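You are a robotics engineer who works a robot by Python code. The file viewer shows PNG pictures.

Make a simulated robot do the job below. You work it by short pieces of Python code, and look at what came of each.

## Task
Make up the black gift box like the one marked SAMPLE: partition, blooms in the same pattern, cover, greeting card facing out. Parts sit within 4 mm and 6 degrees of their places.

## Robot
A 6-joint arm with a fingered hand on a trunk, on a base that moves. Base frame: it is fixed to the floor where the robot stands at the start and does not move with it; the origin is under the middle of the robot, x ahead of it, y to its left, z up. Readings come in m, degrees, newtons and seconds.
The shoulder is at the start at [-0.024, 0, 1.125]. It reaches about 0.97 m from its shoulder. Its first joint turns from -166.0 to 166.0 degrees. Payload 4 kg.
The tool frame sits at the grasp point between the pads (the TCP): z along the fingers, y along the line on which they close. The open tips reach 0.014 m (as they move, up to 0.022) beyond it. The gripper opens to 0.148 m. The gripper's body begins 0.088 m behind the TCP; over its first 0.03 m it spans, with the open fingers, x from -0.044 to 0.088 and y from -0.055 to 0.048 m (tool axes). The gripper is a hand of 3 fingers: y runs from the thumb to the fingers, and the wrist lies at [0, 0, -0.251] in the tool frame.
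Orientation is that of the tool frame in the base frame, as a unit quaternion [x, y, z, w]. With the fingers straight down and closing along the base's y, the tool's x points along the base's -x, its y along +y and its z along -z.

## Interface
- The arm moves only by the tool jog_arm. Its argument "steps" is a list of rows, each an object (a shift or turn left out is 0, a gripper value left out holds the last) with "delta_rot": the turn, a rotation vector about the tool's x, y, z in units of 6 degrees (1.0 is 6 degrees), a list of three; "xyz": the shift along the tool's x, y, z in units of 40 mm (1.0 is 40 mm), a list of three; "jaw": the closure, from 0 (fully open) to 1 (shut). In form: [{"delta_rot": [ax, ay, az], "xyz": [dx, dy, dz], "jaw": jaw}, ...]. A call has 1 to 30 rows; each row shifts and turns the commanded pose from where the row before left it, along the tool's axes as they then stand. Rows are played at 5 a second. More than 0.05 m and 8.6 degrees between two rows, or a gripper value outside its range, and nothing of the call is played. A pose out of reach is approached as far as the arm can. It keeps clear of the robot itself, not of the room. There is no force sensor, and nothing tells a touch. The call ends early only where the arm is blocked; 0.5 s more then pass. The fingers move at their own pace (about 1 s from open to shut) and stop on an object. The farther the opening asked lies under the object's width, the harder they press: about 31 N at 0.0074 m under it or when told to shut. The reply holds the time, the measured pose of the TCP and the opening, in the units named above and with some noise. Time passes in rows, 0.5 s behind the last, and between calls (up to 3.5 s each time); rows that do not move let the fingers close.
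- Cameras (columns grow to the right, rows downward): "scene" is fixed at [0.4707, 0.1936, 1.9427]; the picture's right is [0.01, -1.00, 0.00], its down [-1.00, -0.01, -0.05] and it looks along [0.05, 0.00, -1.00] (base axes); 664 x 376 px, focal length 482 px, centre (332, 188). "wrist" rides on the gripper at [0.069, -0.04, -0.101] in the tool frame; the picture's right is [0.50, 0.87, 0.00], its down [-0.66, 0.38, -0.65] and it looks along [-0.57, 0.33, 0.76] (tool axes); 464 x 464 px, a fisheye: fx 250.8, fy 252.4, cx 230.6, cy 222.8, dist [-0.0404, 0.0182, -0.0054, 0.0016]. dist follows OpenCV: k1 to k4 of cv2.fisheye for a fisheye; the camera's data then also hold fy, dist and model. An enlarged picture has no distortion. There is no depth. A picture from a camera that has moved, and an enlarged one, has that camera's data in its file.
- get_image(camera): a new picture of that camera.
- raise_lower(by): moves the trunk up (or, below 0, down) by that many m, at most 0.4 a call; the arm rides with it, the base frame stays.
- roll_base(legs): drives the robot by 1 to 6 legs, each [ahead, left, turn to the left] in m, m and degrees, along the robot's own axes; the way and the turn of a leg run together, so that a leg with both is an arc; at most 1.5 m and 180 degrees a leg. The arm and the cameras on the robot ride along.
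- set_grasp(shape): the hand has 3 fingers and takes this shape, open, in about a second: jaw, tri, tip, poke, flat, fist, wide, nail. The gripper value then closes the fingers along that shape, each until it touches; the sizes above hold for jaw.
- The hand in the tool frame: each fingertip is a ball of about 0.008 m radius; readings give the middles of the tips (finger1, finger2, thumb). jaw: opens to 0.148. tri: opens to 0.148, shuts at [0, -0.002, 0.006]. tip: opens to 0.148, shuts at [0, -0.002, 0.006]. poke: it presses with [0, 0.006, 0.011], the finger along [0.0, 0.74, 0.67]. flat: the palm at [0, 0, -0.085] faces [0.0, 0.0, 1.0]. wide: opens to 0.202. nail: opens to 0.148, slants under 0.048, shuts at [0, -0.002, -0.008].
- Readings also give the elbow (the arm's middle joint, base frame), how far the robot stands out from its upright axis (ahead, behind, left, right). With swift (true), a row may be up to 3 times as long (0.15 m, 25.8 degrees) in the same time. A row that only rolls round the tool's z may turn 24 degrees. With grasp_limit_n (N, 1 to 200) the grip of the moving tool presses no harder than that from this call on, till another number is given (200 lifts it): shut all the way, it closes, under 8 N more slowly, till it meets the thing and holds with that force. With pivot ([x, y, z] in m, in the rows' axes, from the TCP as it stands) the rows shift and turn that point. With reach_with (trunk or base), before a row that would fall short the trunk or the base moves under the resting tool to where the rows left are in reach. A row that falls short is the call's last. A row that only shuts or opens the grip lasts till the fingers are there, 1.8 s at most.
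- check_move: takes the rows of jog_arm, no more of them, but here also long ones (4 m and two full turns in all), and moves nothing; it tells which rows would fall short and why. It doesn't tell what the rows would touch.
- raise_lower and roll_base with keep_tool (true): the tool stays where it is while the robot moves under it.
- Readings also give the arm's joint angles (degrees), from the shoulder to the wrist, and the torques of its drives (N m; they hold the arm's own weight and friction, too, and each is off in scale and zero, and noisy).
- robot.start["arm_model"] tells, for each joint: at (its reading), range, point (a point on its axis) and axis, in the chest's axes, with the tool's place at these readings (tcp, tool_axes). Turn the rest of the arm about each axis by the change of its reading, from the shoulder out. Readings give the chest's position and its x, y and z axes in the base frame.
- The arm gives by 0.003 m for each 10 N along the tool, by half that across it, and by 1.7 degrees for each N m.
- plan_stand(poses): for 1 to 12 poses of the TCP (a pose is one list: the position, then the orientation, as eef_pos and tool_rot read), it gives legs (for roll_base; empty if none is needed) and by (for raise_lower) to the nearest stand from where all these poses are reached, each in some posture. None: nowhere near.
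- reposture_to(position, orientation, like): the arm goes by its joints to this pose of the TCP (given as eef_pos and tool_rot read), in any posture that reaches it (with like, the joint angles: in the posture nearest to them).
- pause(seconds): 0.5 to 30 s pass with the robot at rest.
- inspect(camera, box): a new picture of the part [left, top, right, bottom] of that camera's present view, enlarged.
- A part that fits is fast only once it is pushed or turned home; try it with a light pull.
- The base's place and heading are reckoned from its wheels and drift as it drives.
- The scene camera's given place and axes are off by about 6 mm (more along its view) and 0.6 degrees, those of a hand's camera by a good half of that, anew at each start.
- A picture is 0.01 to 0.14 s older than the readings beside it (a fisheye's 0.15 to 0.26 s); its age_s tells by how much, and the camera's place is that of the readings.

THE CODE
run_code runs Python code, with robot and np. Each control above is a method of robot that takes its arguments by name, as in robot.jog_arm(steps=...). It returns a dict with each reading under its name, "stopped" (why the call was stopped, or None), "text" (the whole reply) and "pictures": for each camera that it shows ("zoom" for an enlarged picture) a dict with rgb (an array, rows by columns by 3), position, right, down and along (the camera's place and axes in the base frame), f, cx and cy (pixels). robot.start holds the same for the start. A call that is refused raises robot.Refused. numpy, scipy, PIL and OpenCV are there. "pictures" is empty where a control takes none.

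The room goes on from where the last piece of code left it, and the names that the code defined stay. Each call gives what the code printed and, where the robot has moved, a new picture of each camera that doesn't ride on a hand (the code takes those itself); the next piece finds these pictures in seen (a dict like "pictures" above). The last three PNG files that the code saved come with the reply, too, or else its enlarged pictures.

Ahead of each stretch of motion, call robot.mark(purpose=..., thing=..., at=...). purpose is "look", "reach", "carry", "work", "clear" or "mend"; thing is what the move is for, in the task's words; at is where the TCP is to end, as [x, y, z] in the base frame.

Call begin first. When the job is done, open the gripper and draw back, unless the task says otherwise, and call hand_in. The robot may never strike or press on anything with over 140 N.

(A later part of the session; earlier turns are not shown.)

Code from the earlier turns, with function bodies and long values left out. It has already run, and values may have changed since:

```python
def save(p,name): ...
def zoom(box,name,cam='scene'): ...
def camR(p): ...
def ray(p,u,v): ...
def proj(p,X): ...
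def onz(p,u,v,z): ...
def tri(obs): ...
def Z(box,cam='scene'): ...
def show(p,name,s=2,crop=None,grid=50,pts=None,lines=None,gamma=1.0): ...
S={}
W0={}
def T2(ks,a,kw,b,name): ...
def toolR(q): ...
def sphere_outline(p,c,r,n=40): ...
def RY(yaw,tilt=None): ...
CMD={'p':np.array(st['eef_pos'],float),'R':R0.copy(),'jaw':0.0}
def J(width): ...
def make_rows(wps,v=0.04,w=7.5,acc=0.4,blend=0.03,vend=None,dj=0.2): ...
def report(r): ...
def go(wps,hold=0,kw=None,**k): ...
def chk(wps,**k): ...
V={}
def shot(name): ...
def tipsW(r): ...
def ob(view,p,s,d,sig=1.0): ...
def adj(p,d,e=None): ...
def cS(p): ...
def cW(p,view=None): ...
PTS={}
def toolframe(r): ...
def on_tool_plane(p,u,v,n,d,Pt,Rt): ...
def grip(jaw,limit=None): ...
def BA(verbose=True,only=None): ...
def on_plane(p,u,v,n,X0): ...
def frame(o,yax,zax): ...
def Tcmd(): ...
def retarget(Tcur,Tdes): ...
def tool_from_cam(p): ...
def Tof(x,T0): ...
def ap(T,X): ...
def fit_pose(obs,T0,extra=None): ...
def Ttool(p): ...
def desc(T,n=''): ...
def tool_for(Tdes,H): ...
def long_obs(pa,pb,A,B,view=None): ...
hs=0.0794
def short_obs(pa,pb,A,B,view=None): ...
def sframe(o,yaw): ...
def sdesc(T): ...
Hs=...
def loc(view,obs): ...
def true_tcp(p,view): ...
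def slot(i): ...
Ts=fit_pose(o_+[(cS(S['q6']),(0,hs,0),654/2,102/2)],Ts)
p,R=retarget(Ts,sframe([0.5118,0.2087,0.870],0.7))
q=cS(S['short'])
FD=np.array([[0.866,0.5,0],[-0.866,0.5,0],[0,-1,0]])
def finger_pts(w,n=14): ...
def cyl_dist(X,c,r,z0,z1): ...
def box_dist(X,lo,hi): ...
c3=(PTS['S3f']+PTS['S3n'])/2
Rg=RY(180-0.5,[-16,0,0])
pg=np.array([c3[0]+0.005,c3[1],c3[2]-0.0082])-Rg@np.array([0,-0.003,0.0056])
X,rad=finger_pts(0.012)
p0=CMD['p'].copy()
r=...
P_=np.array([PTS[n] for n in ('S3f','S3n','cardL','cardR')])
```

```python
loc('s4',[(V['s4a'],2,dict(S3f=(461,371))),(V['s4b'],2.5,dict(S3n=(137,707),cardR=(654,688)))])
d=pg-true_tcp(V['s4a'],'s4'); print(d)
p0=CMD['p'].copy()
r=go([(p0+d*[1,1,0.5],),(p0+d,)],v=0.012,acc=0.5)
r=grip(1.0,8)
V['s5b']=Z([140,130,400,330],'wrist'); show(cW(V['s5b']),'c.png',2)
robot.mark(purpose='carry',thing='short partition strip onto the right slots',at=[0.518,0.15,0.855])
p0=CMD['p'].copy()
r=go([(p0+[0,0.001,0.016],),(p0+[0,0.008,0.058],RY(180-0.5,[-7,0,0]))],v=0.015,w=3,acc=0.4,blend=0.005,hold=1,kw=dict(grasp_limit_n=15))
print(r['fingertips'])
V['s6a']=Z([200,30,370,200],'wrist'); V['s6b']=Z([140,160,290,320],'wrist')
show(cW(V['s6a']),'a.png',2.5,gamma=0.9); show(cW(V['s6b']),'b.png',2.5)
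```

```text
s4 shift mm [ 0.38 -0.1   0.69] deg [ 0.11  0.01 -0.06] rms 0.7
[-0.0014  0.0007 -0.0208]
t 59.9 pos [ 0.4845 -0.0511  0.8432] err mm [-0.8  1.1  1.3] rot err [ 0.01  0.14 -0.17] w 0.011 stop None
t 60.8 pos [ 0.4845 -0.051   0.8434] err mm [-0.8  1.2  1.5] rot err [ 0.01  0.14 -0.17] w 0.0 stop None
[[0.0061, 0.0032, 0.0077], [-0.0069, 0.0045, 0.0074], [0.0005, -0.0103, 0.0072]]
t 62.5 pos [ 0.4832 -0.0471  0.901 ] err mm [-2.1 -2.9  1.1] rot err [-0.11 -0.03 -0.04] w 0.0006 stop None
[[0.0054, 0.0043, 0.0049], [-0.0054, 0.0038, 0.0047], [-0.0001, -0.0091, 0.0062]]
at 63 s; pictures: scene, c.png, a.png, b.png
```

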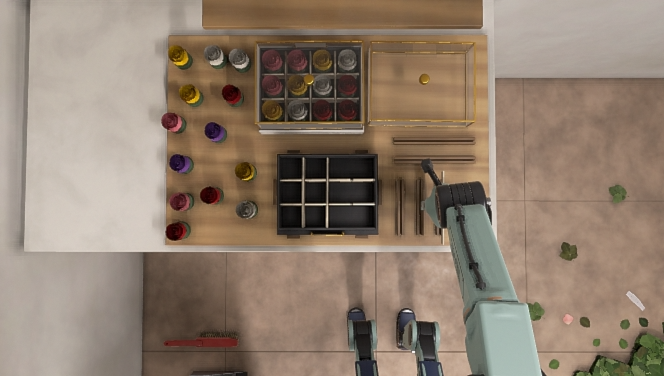

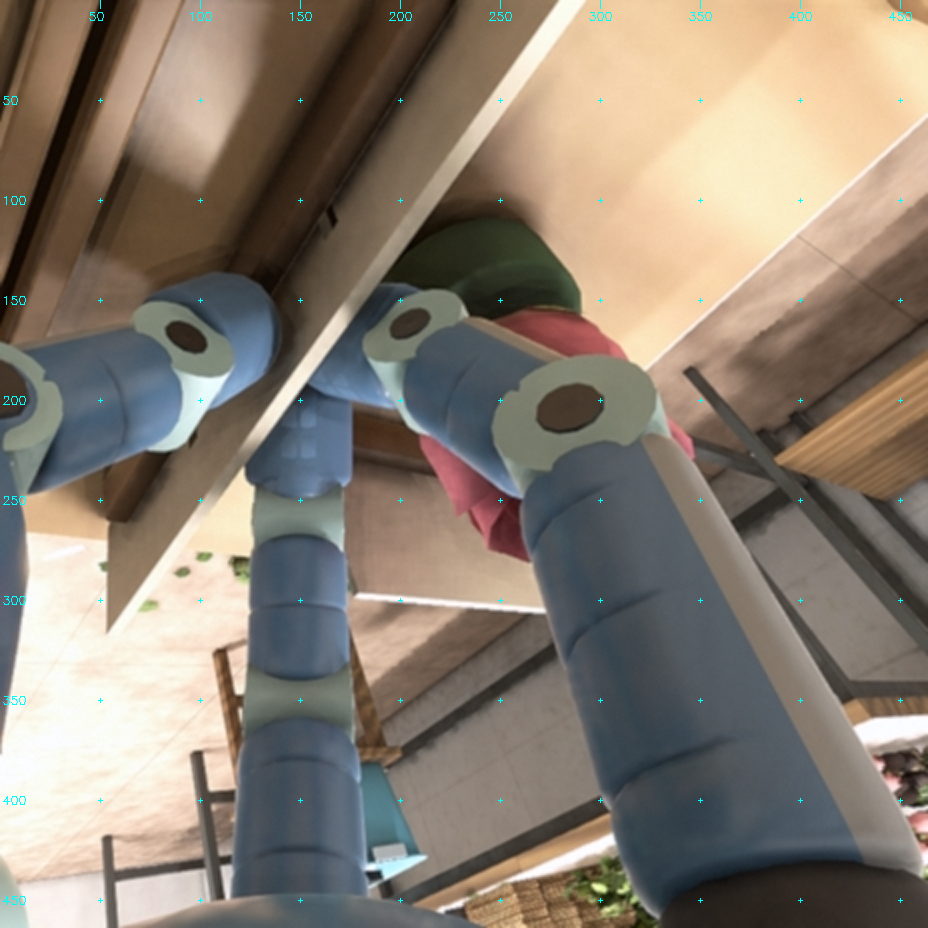

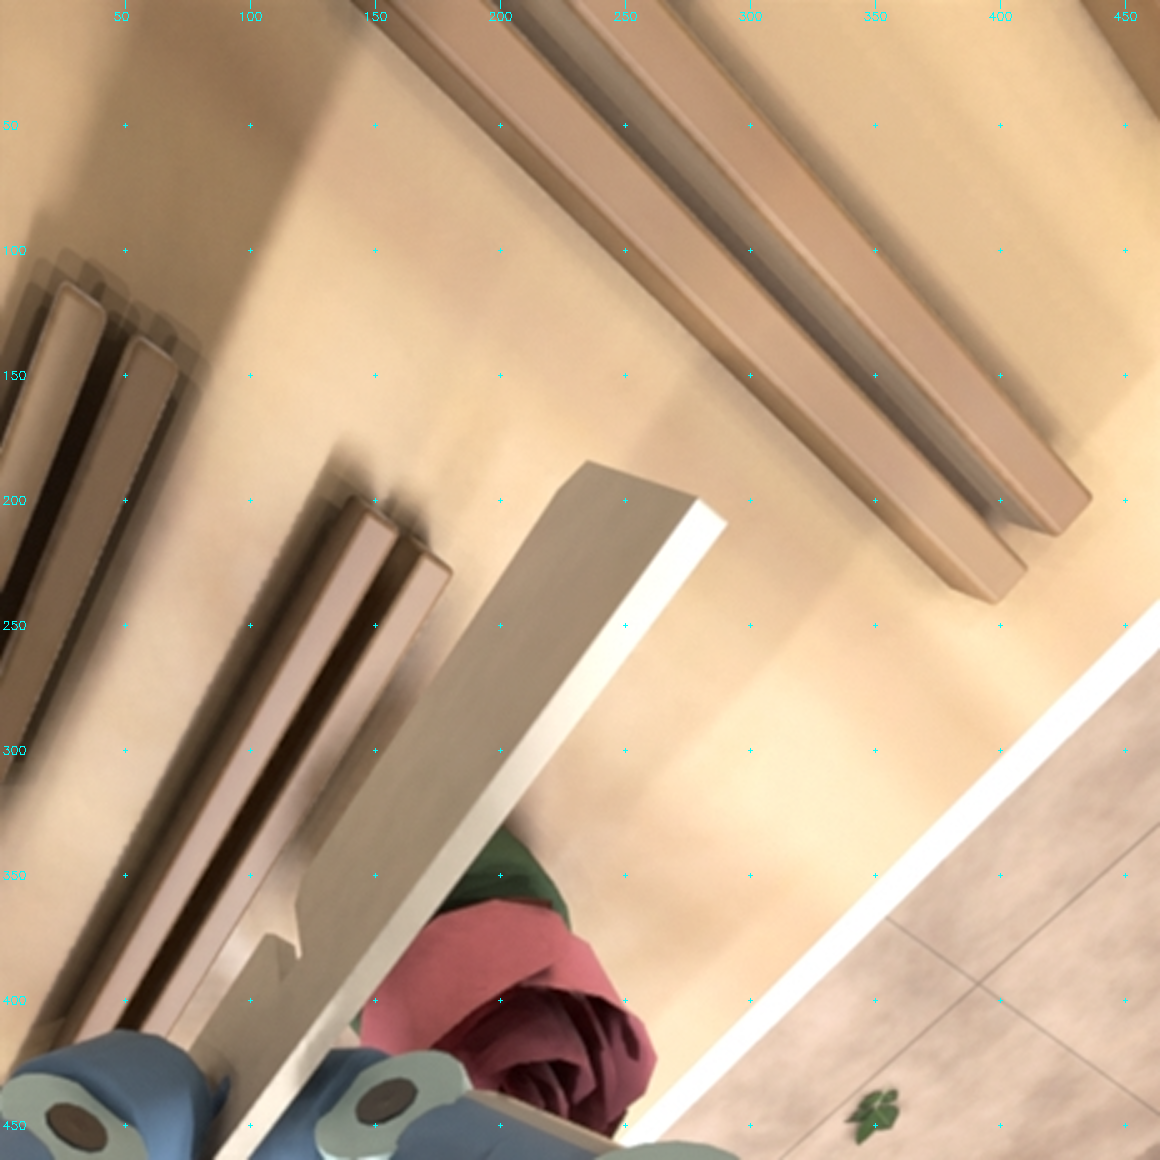

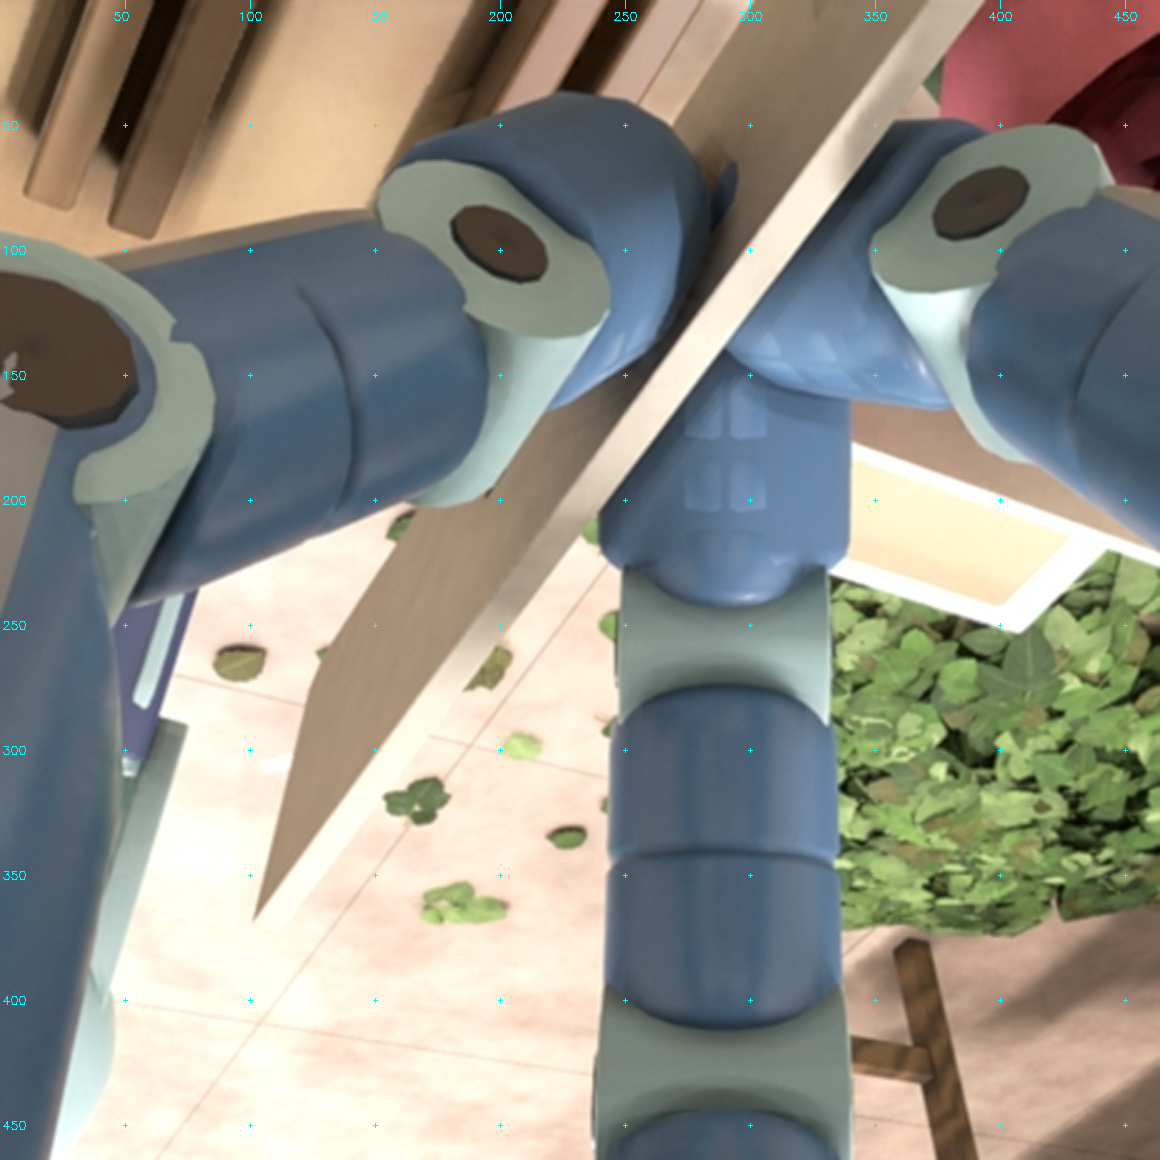

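```python
Tq=fit_pose(short_obs(V['s6a'],V['s6b'],[(698,497),(727,523),(588,461)],[(253,921),(281,931),(309,692)]),Ttool(V['s6a'])@Hs); sdesc(Tq)
Hs3=np.linalg.inv(Ttool(V['s6a']))@Tq; desc(Hs3,'in hand')
S['l3y']=Z([273,148,383,210]); show(S['l3y'],'a.png',2,gamma=0.7)
S['l3z']=Z([273,176,383,238]); show(S['l3z'],'b.png',2,gamma=0.7)
```

```text
fit rms 0.12 px sd mm [0.21 0.18 0.51] deg [0.39 0.43 0.15]
centre [ 0.4796 -0.0421  0.9035] yaw -0.10 pitch(far end up) 0.28 lean(top to +Y) 7.62
 slots mid [ 0.5072 -0.0445  0.8863  0.4522 -0.0444  0.886 ]  ends low [ 0.5592 -0.0463  0.8739  0.4004 -0.046   0.8731]
in hand [-0.005  -0.0034 -0.003 ] rot xyz [-179.8     0.47   90.5 ]
at 63 s; pictures: a.png, b.png
```

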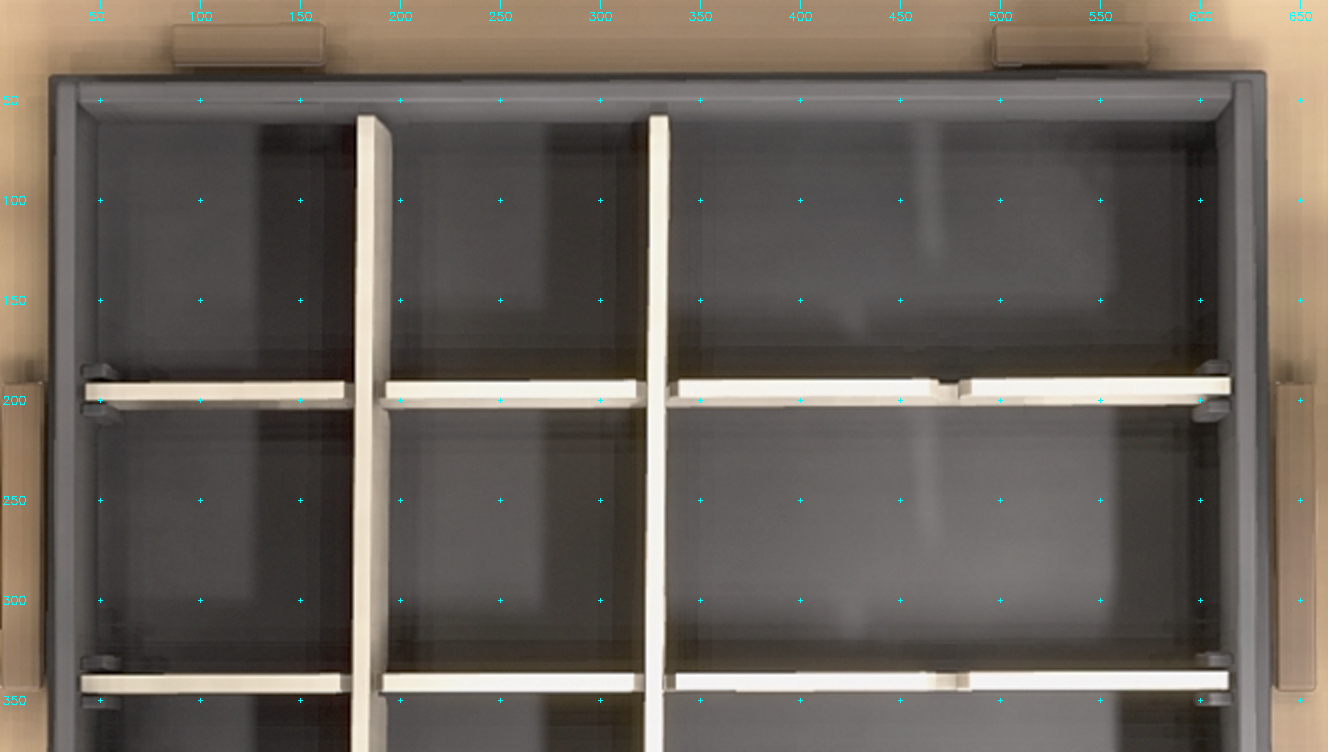

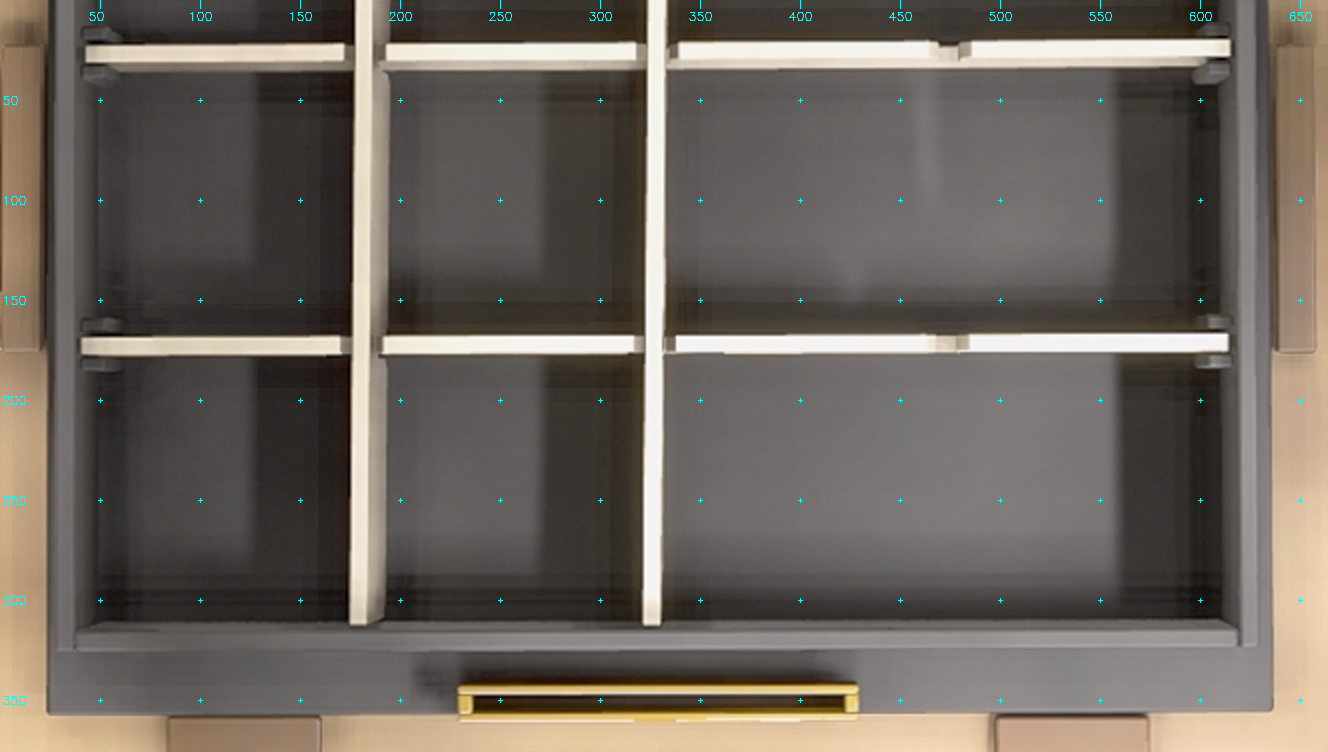

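```python
q=cS(S['l3y'])
for k,(u,v) in dict(A3a=(930,387),A3b=(971,387),aR=(1230,385),B3a=(927,681),B3b=(969,681),bR=(1228,680),A2b=(679,388),B2b=(676,682)).items(): PTS[k]=onz(q,u/2,v/2,0.8499)
PTS['vFR']=onz(q,1252/2,81/2,0.8534); PTS['vNR']=onz(cS(S['l3z']),1257/2,646/2,0.8534)
cs,yw=slot(3); print(cs,yw)
tgt,Rt_=tool_for(sframe([cs[0],cs[1],0.893],yw),Hs3); tgt+=[0.0006,0.001,-0.0008]
r=go([(tgt+[0,-0.015,0.012],Rt_),(tgt,)],v=0.03,blend=0.018,acc=0.25,hold=2)
V['q9a']=Z([200,30,370,200],'wrist'); V['q9b']=Z([140,160,290,320],'wrist')
P_=np.array([PTS[n] for n in 'A3a A3b B3a B3b aR bR A2b B2b vNR vFR'.split()])
show(cW(V['q9a']),'a.png',2.5,gamma=0.7,pts=P_); show(cW(V['q9b']),'b.png',2.5,gamma=0.8,pts=P_)
S['q9']=Z([273,148,383,210]); show(S['q9'],'c.png',2,gamma=0.7)
```

```text
[0.5125 0.1528 0.8499] 0.057411509856806396
t 65.0 pos [0.5171 0.1497 0.8916] err mm [-1.1 -0.8  2.4] rot err [ 0.1  -0.09 -0.1 ] w 0.0006 stop None
at 65 s; pictures: scene, a.png, b.png, c.png
```

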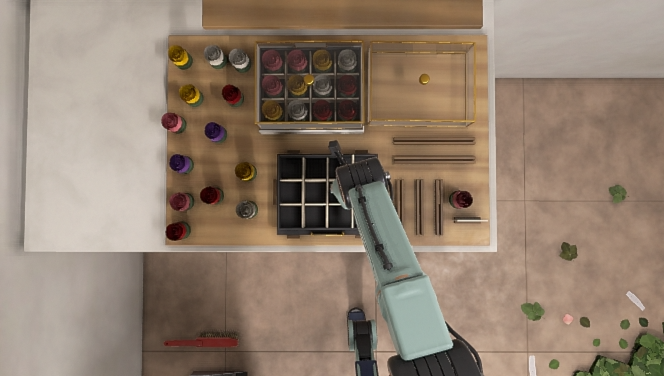

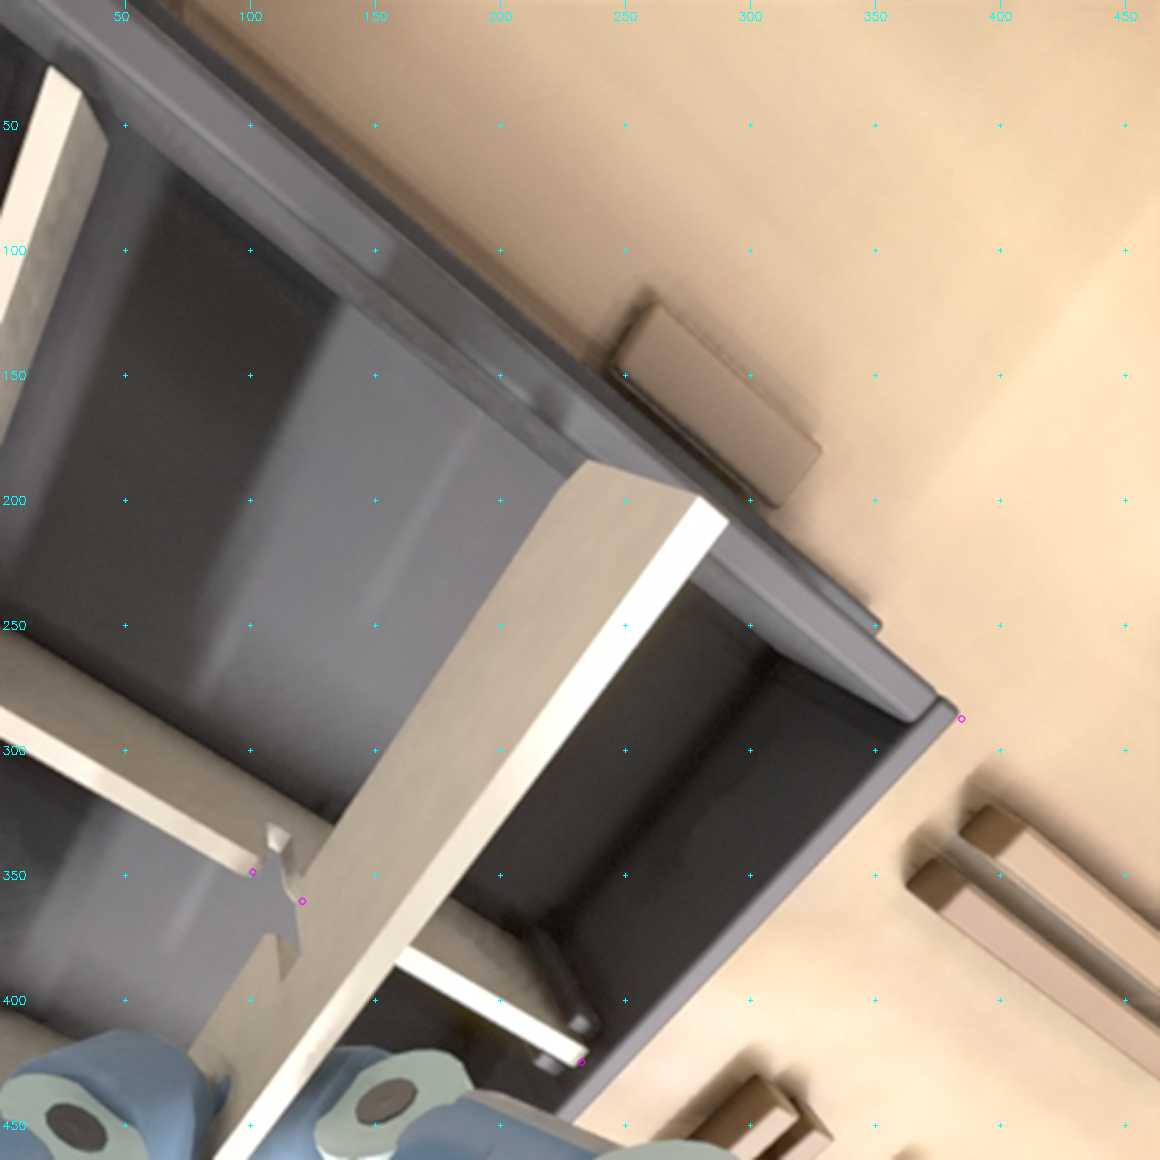

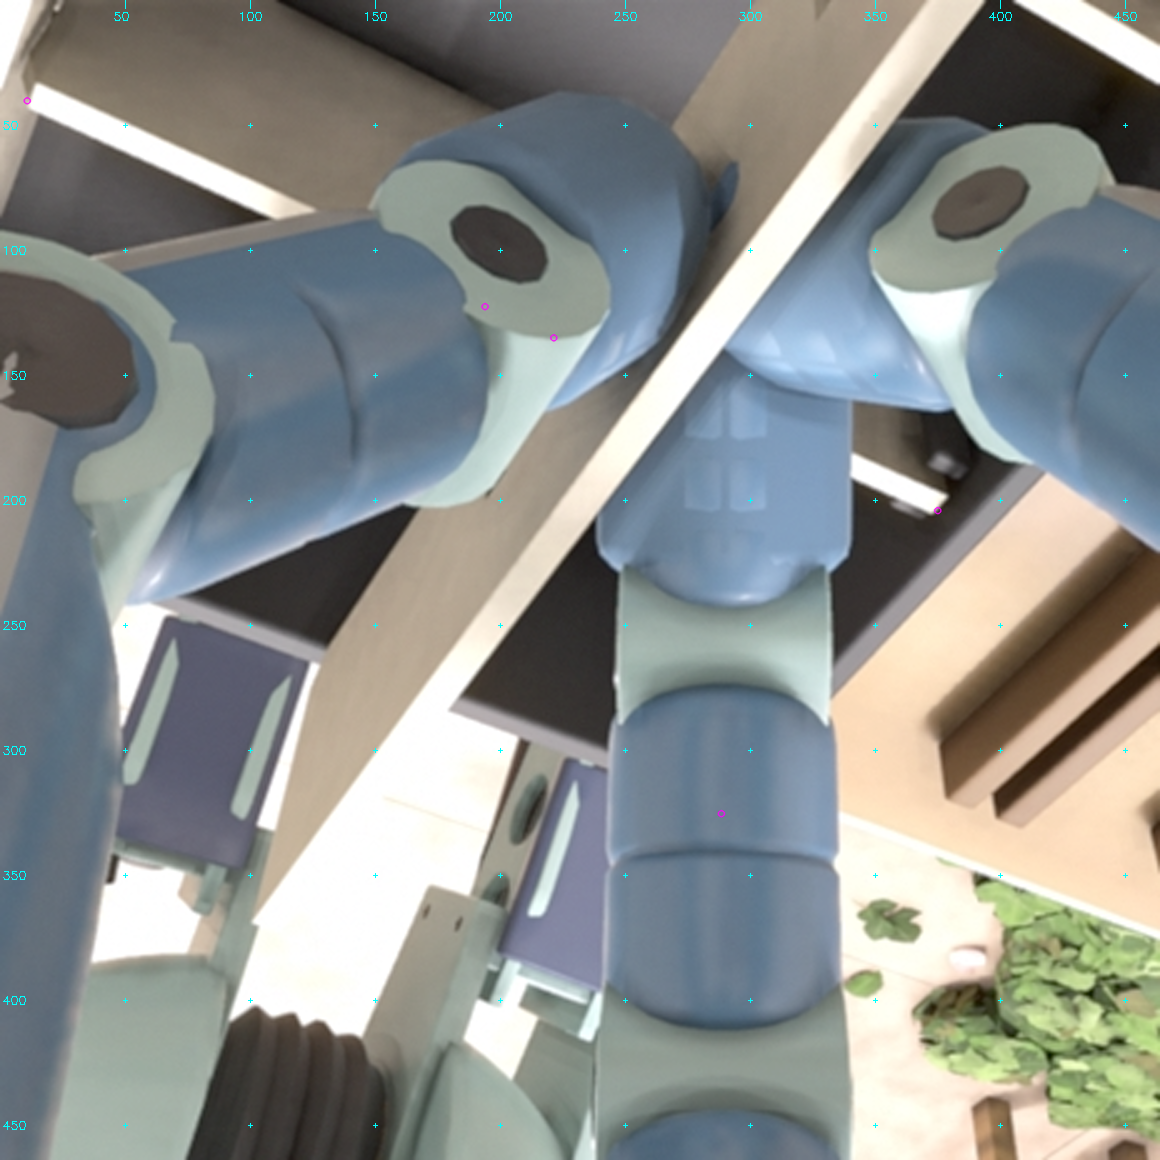

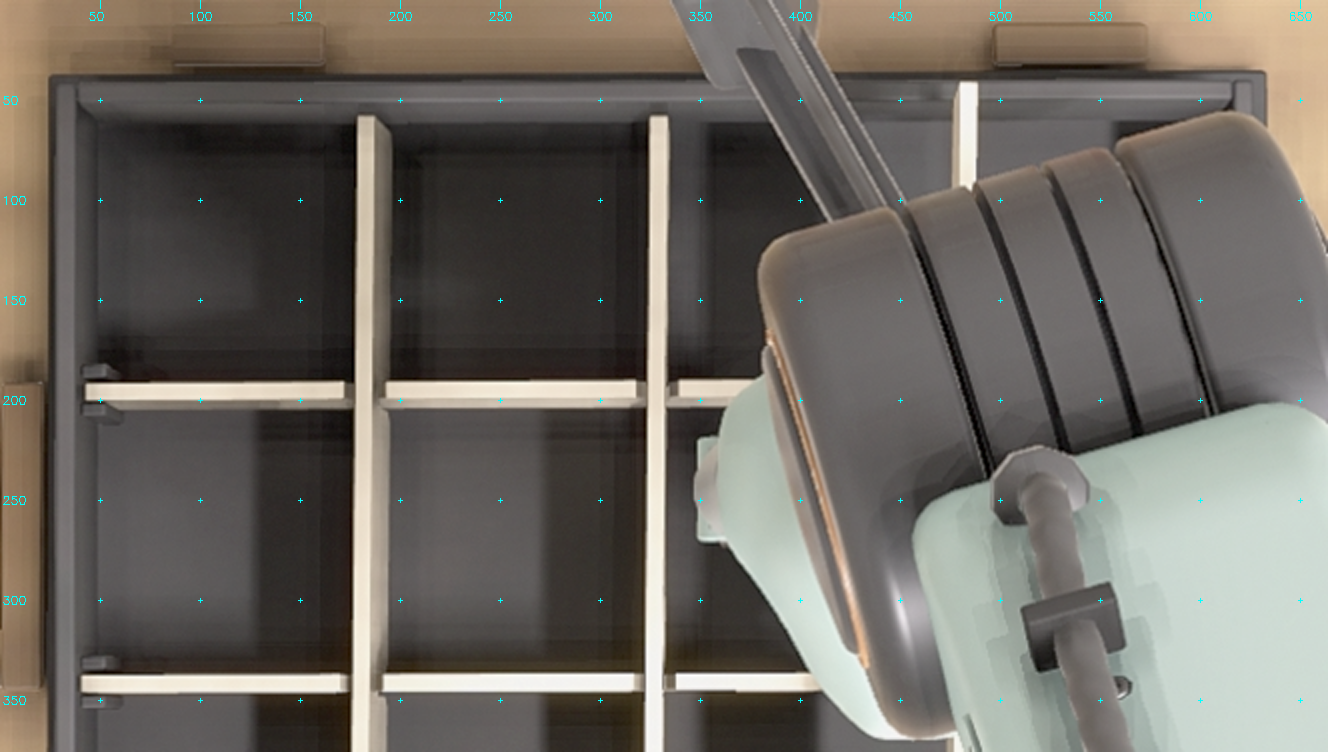

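```python
loc('q9',[(V['q9a'],2.5,dict(A3a=(254,866),aR=(582,1058),vFR=(960,711))),(V['q9b'],2.5,dict(B2b=(32,95),bR=(941,505)))])
o_=short_obs(V['q9a'],V['q9b'],[(699,496),(728,522),(589,460)],[(253,920),(281,930),(309,691)],'q9')
Ts=fit_pose(o_+[(cS(S['q9']),(0,hs,0),968/2,82/2)],sframe([0.5125,0.153,0.893],0.1)); sdesc(Ts)
print('second strip far end',tri([(cS(S['q9']),659/2,116/2),(cW(V['q9a'],'q9'),66/2.5,79/2.5)]))
p,R=retarget(Ts,sframe([cs[0],cs[1],0.891],yw)); print(p-CMD['p'])
r=go([(p,R),(p+[0,0,-0.0195],)],v=0.008,w=2,acc=0.5,blend=0.002,hold=2)
V['qaa']=Z([200,30,370,200],'wrist'); V['qab']=Z([140,160,290,320],'wrist')
show(cW(V['qaa']),'a.png',2.5,gamma=0.7,pts=P_); show(cW(V['qab']),'b.png',2.5,gamma=0.8,pts=P_)
S['qa']=Z([273,148,383,210]); show(S['qa'],'c.png',2,gamma=0.7)
```

```text
q9 shift mm [-0.47 -0.01  0.76] deg [ 0.03 -0.08 -0.12] rms 0.47
fit rms 0.18 px sd mm [0.16 0.14 0.39] deg [0.3  0.41 0.12]
centre [0.5133 0.1516 0.8937] yaw -0.05 pitch(far end up) 0.25 lean(top to +Y) -0.15
 slots mid [0.5409 0.1516 0.8763 0.4859 0.1517 0.876 ]  ends low [0.5929 0.1516 0.8638 0.4341 0.1518 0.8631]
second strip far end (array([0.5907, 0.2082, 0.849 ]), [0.0, 0.0])
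[-0.0008  0.0011 -0.0027]
t 66.3 pos [0.5167 0.1512 0.8672] err mm [-0.7 -0.4  0.2] rot err [-0.21  0.24 -0.31] w 0.0006 stop None
at 66 s; pictures: scene, a.png, b.png, c.png
```

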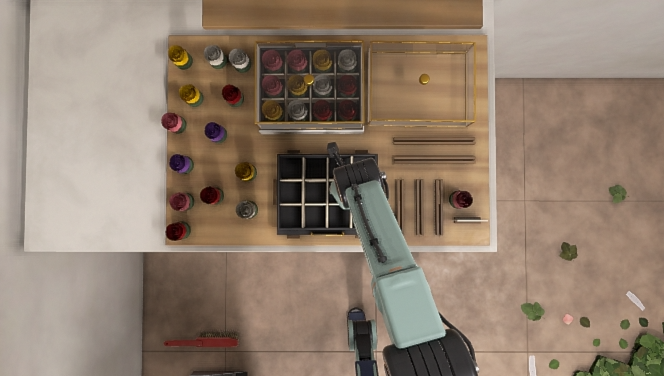

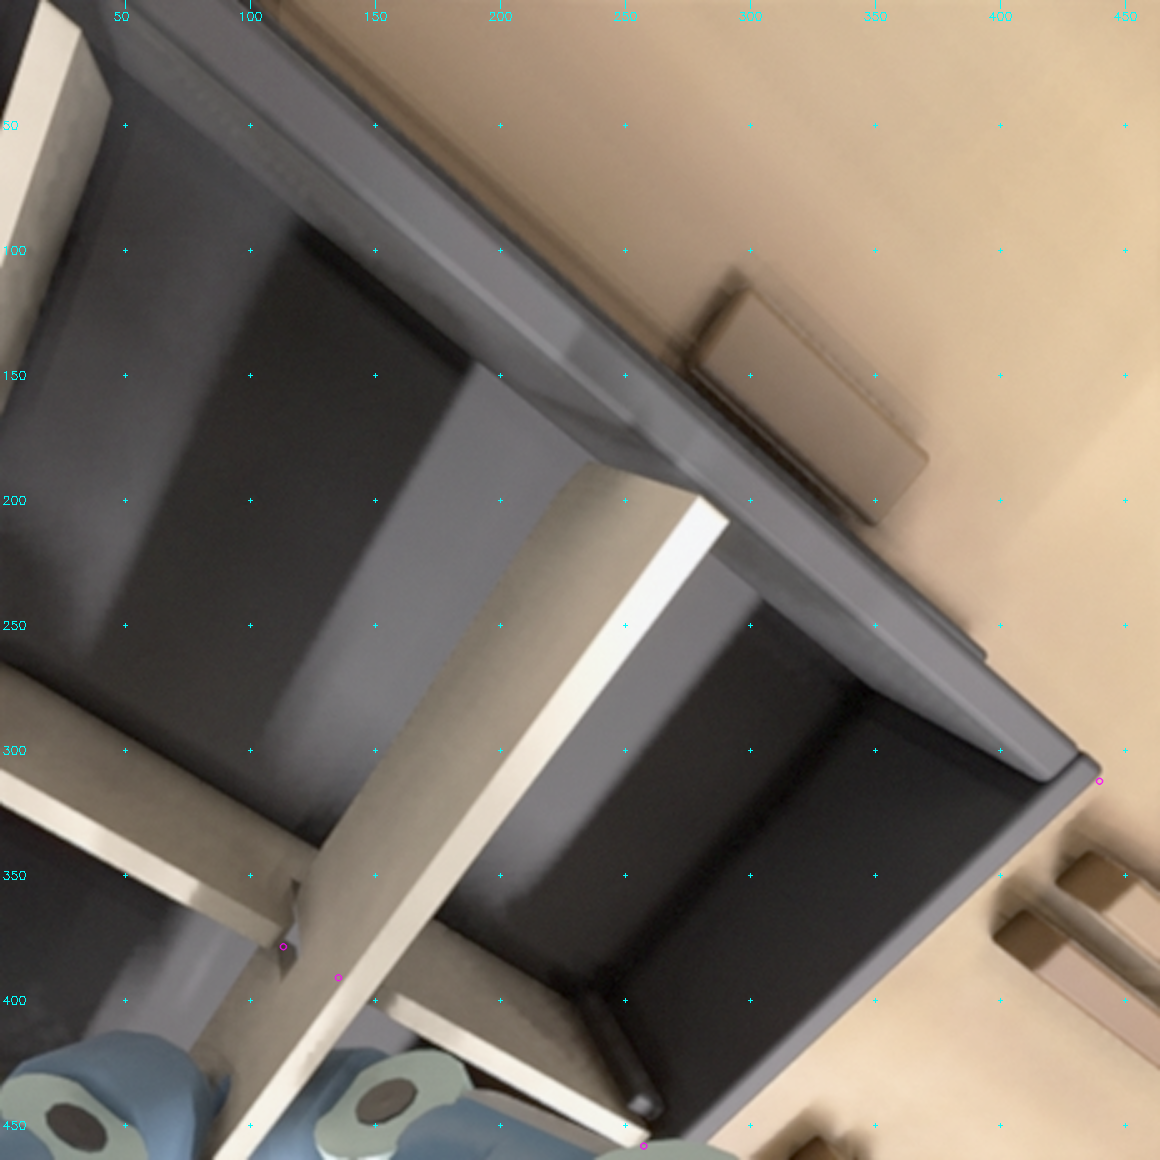

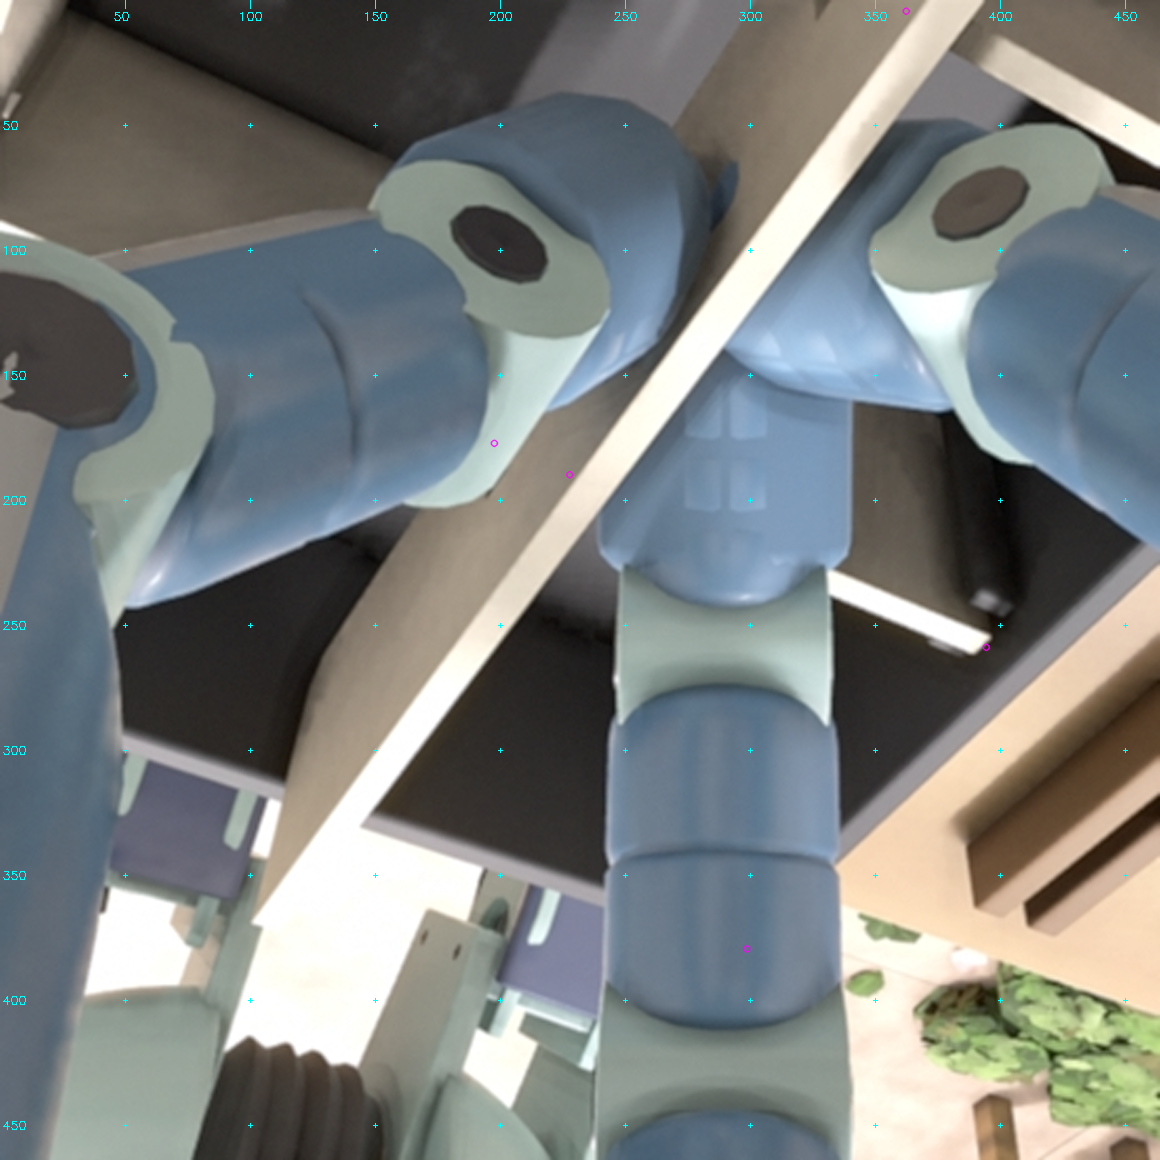

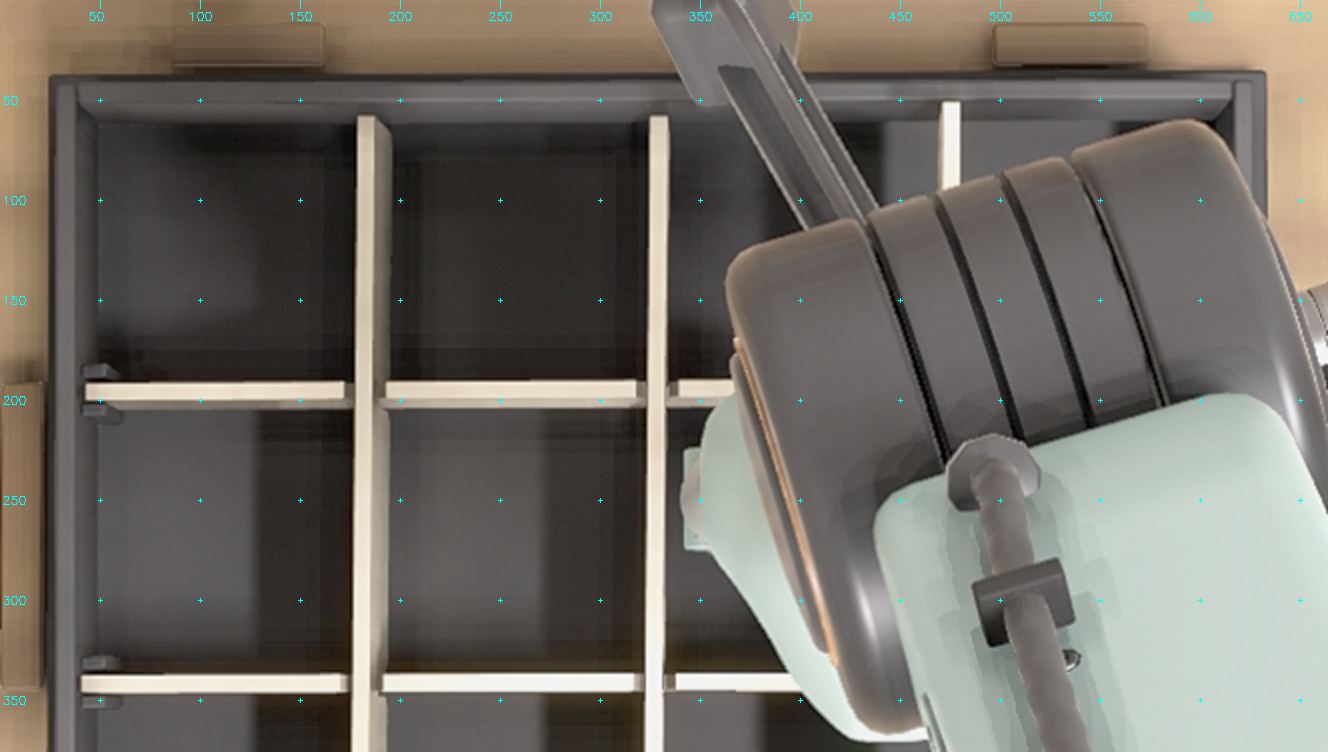

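```python
loc('qa',[(V['qaa'],2.5,dict(A3a=(277,936),vFR=(1102,769))),(V['qab'],2.5,dict(bR=(982,646)))])
o_=short_obs(V['qaa'],V['qab'],[(699,496),(728,522),(589,461)],[(253,920),(281,930),(309,691)],'qa')
Ts=fit_pose(o_+[(cS(S['qa']),(0,hs,0),951/2,102/2)],Ts); sdesc(Ts)
p,R=retarget(Ts,sframe([cs[0],cs[1],0.8695],yw)); print(p-CMD['p'])
if np.abs(p-CMD['p'])[:2].max()<0.002:
    r=go([(p,R),(p+[0,0,-0.0125],)],v=0.006,w=2,acc=0.5,blend=0.001,hold=0)
    print(r['joint torques'],r['fingertips'])
    V['qba']=Z([200,30,370,200],'wrist'); V['qbb']=Z([140,160,290,320],'wrist')
    show(cW(V['qba']),'a.png',1.5,gamma=0.7); show(cW(V['qbb']),'b.png',1.5,gamma=0.8)
```

```text
qa shift mm [-0.77 -1.34 -0.64] deg [ 0.06 -0.1  -0.02] rms 0.71
fit rms 0.40 px sd mm [0.17 0.13 0.39] deg [0.29 0.41 0.12]
centre [0.5121 0.1535 0.8715] yaw 0.05 pitch(far end up) -0.02 lean(top to +Y) 0.49
 slots mid [0.5396 0.1534 0.854  0.4846 0.1533 0.854 ]  ends low [0.5915 0.1533 0.8412 0.4327 0.1532 0.8413]
[ 0.0005 -0.0007 -0.002 ]
t 67.4 pos [0.5161 0.1495 0.8514] err mm [-1.8 -1.4 -1.1] rot err [-0.24  0.26 -0.32] w 0.0007 stop None
[-0.08, -21.68, 0.86, -5.52, -0.05, -0.06, -0.09] [[0.0054, 0.0043, 0.0049], [-0.0054, 0.0038, 0.0047], [-0.0001, -0.0091, 0.0062]]
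at 67 s; pictures: scene, a.png, b.png
```

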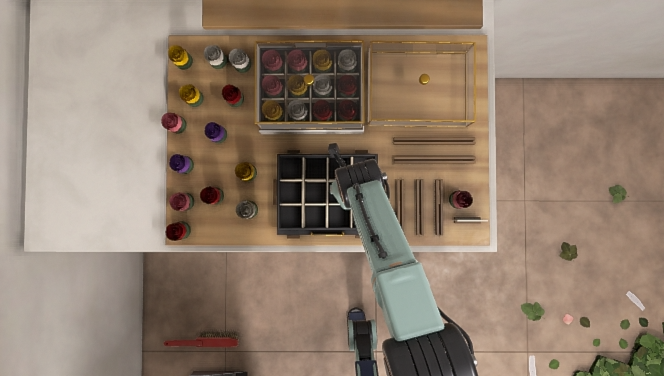

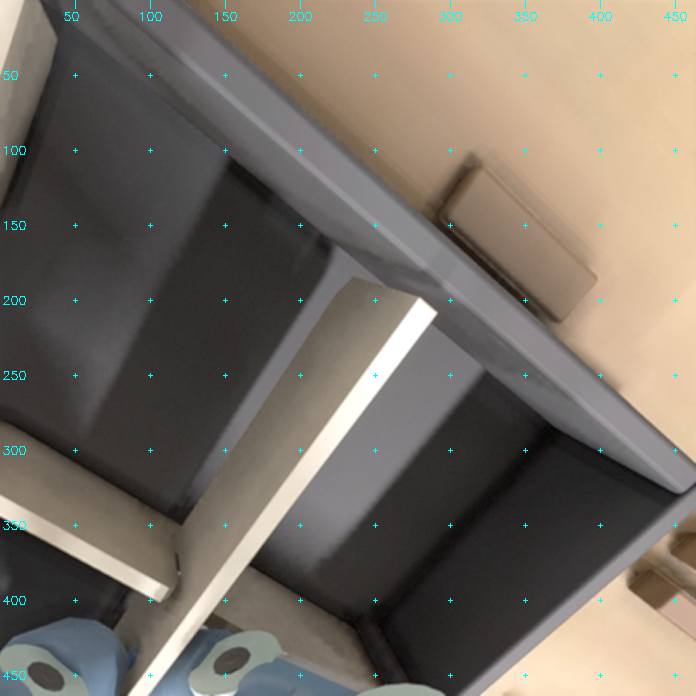

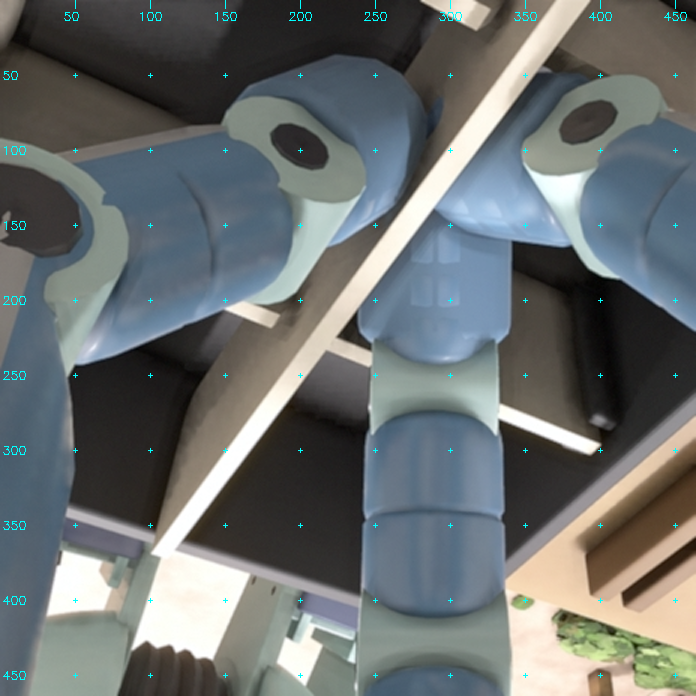

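```python
BL={}
for k,(pic,u,v) in dict(U1=('bl1',420,96),Y1=('bl1',920,158),R1=('bl1',657,342),P1=('bl1',423,385),W1=('bl1',922,451),R2=('bl1',395,613),
   Y2=('bl2',433,92),W2=('bl2',686,92),W3=('bl2',854,110),Y3=('bl2',514,360),R3=('bl2',805,365),P2=('bl2',391,546),U2=('bl2',686,622),P3=('short',985,322)).items():
    BL[k]=onz(cS(S[pic]),u/2,v/2,0.870)[:2]; print(k,BL[k])
def circ(c,r,z,n=36):
    a=np.linspace(0,2*np.pi,n); return np.c_[c[0]+r*np.cos(a),c[1]+r*np.sin(a),np.full(n,z)]
def bloom_lines(c,z0=0.810): return [circ(c,0.0205,z0),circ(c,0.0205,z0+0.016),circ(c,0.019,z0+0.062)]
L=sum([bloom_lines(c) for c in BL.values()],[])
show(cS(S['bl2']),'a.png',2,lines=L); show(cW(W0['bl'],'w0'),'b.png',2.5,lines=L); show(cW(W0['strips'],'w0'),'c.png',4,crop=(40,130,240,300),lines=L)
```

```text
U1 [0.5731 0.5429]
Y1 [0.5562 0.3939]
R1 [0.5008 0.4708]
P1 [0.4873 0.5399]
W1 [0.4694 0.3916]
R2 [0.4199 0.5464]
Y2 [0.8204 0.5522]
W2 [0.8212 0.4685]
W3 [0.8157 0.4129]
Y3 [0.7314 0.5232]
R3 [0.7307 0.4274]
P2 [0.6694 0.5622]
U2 [0.6453 0.4647]
P3 [ 0.4987 -0.0964]
at 67 s; pictures: a.png, b.png, c.png
```

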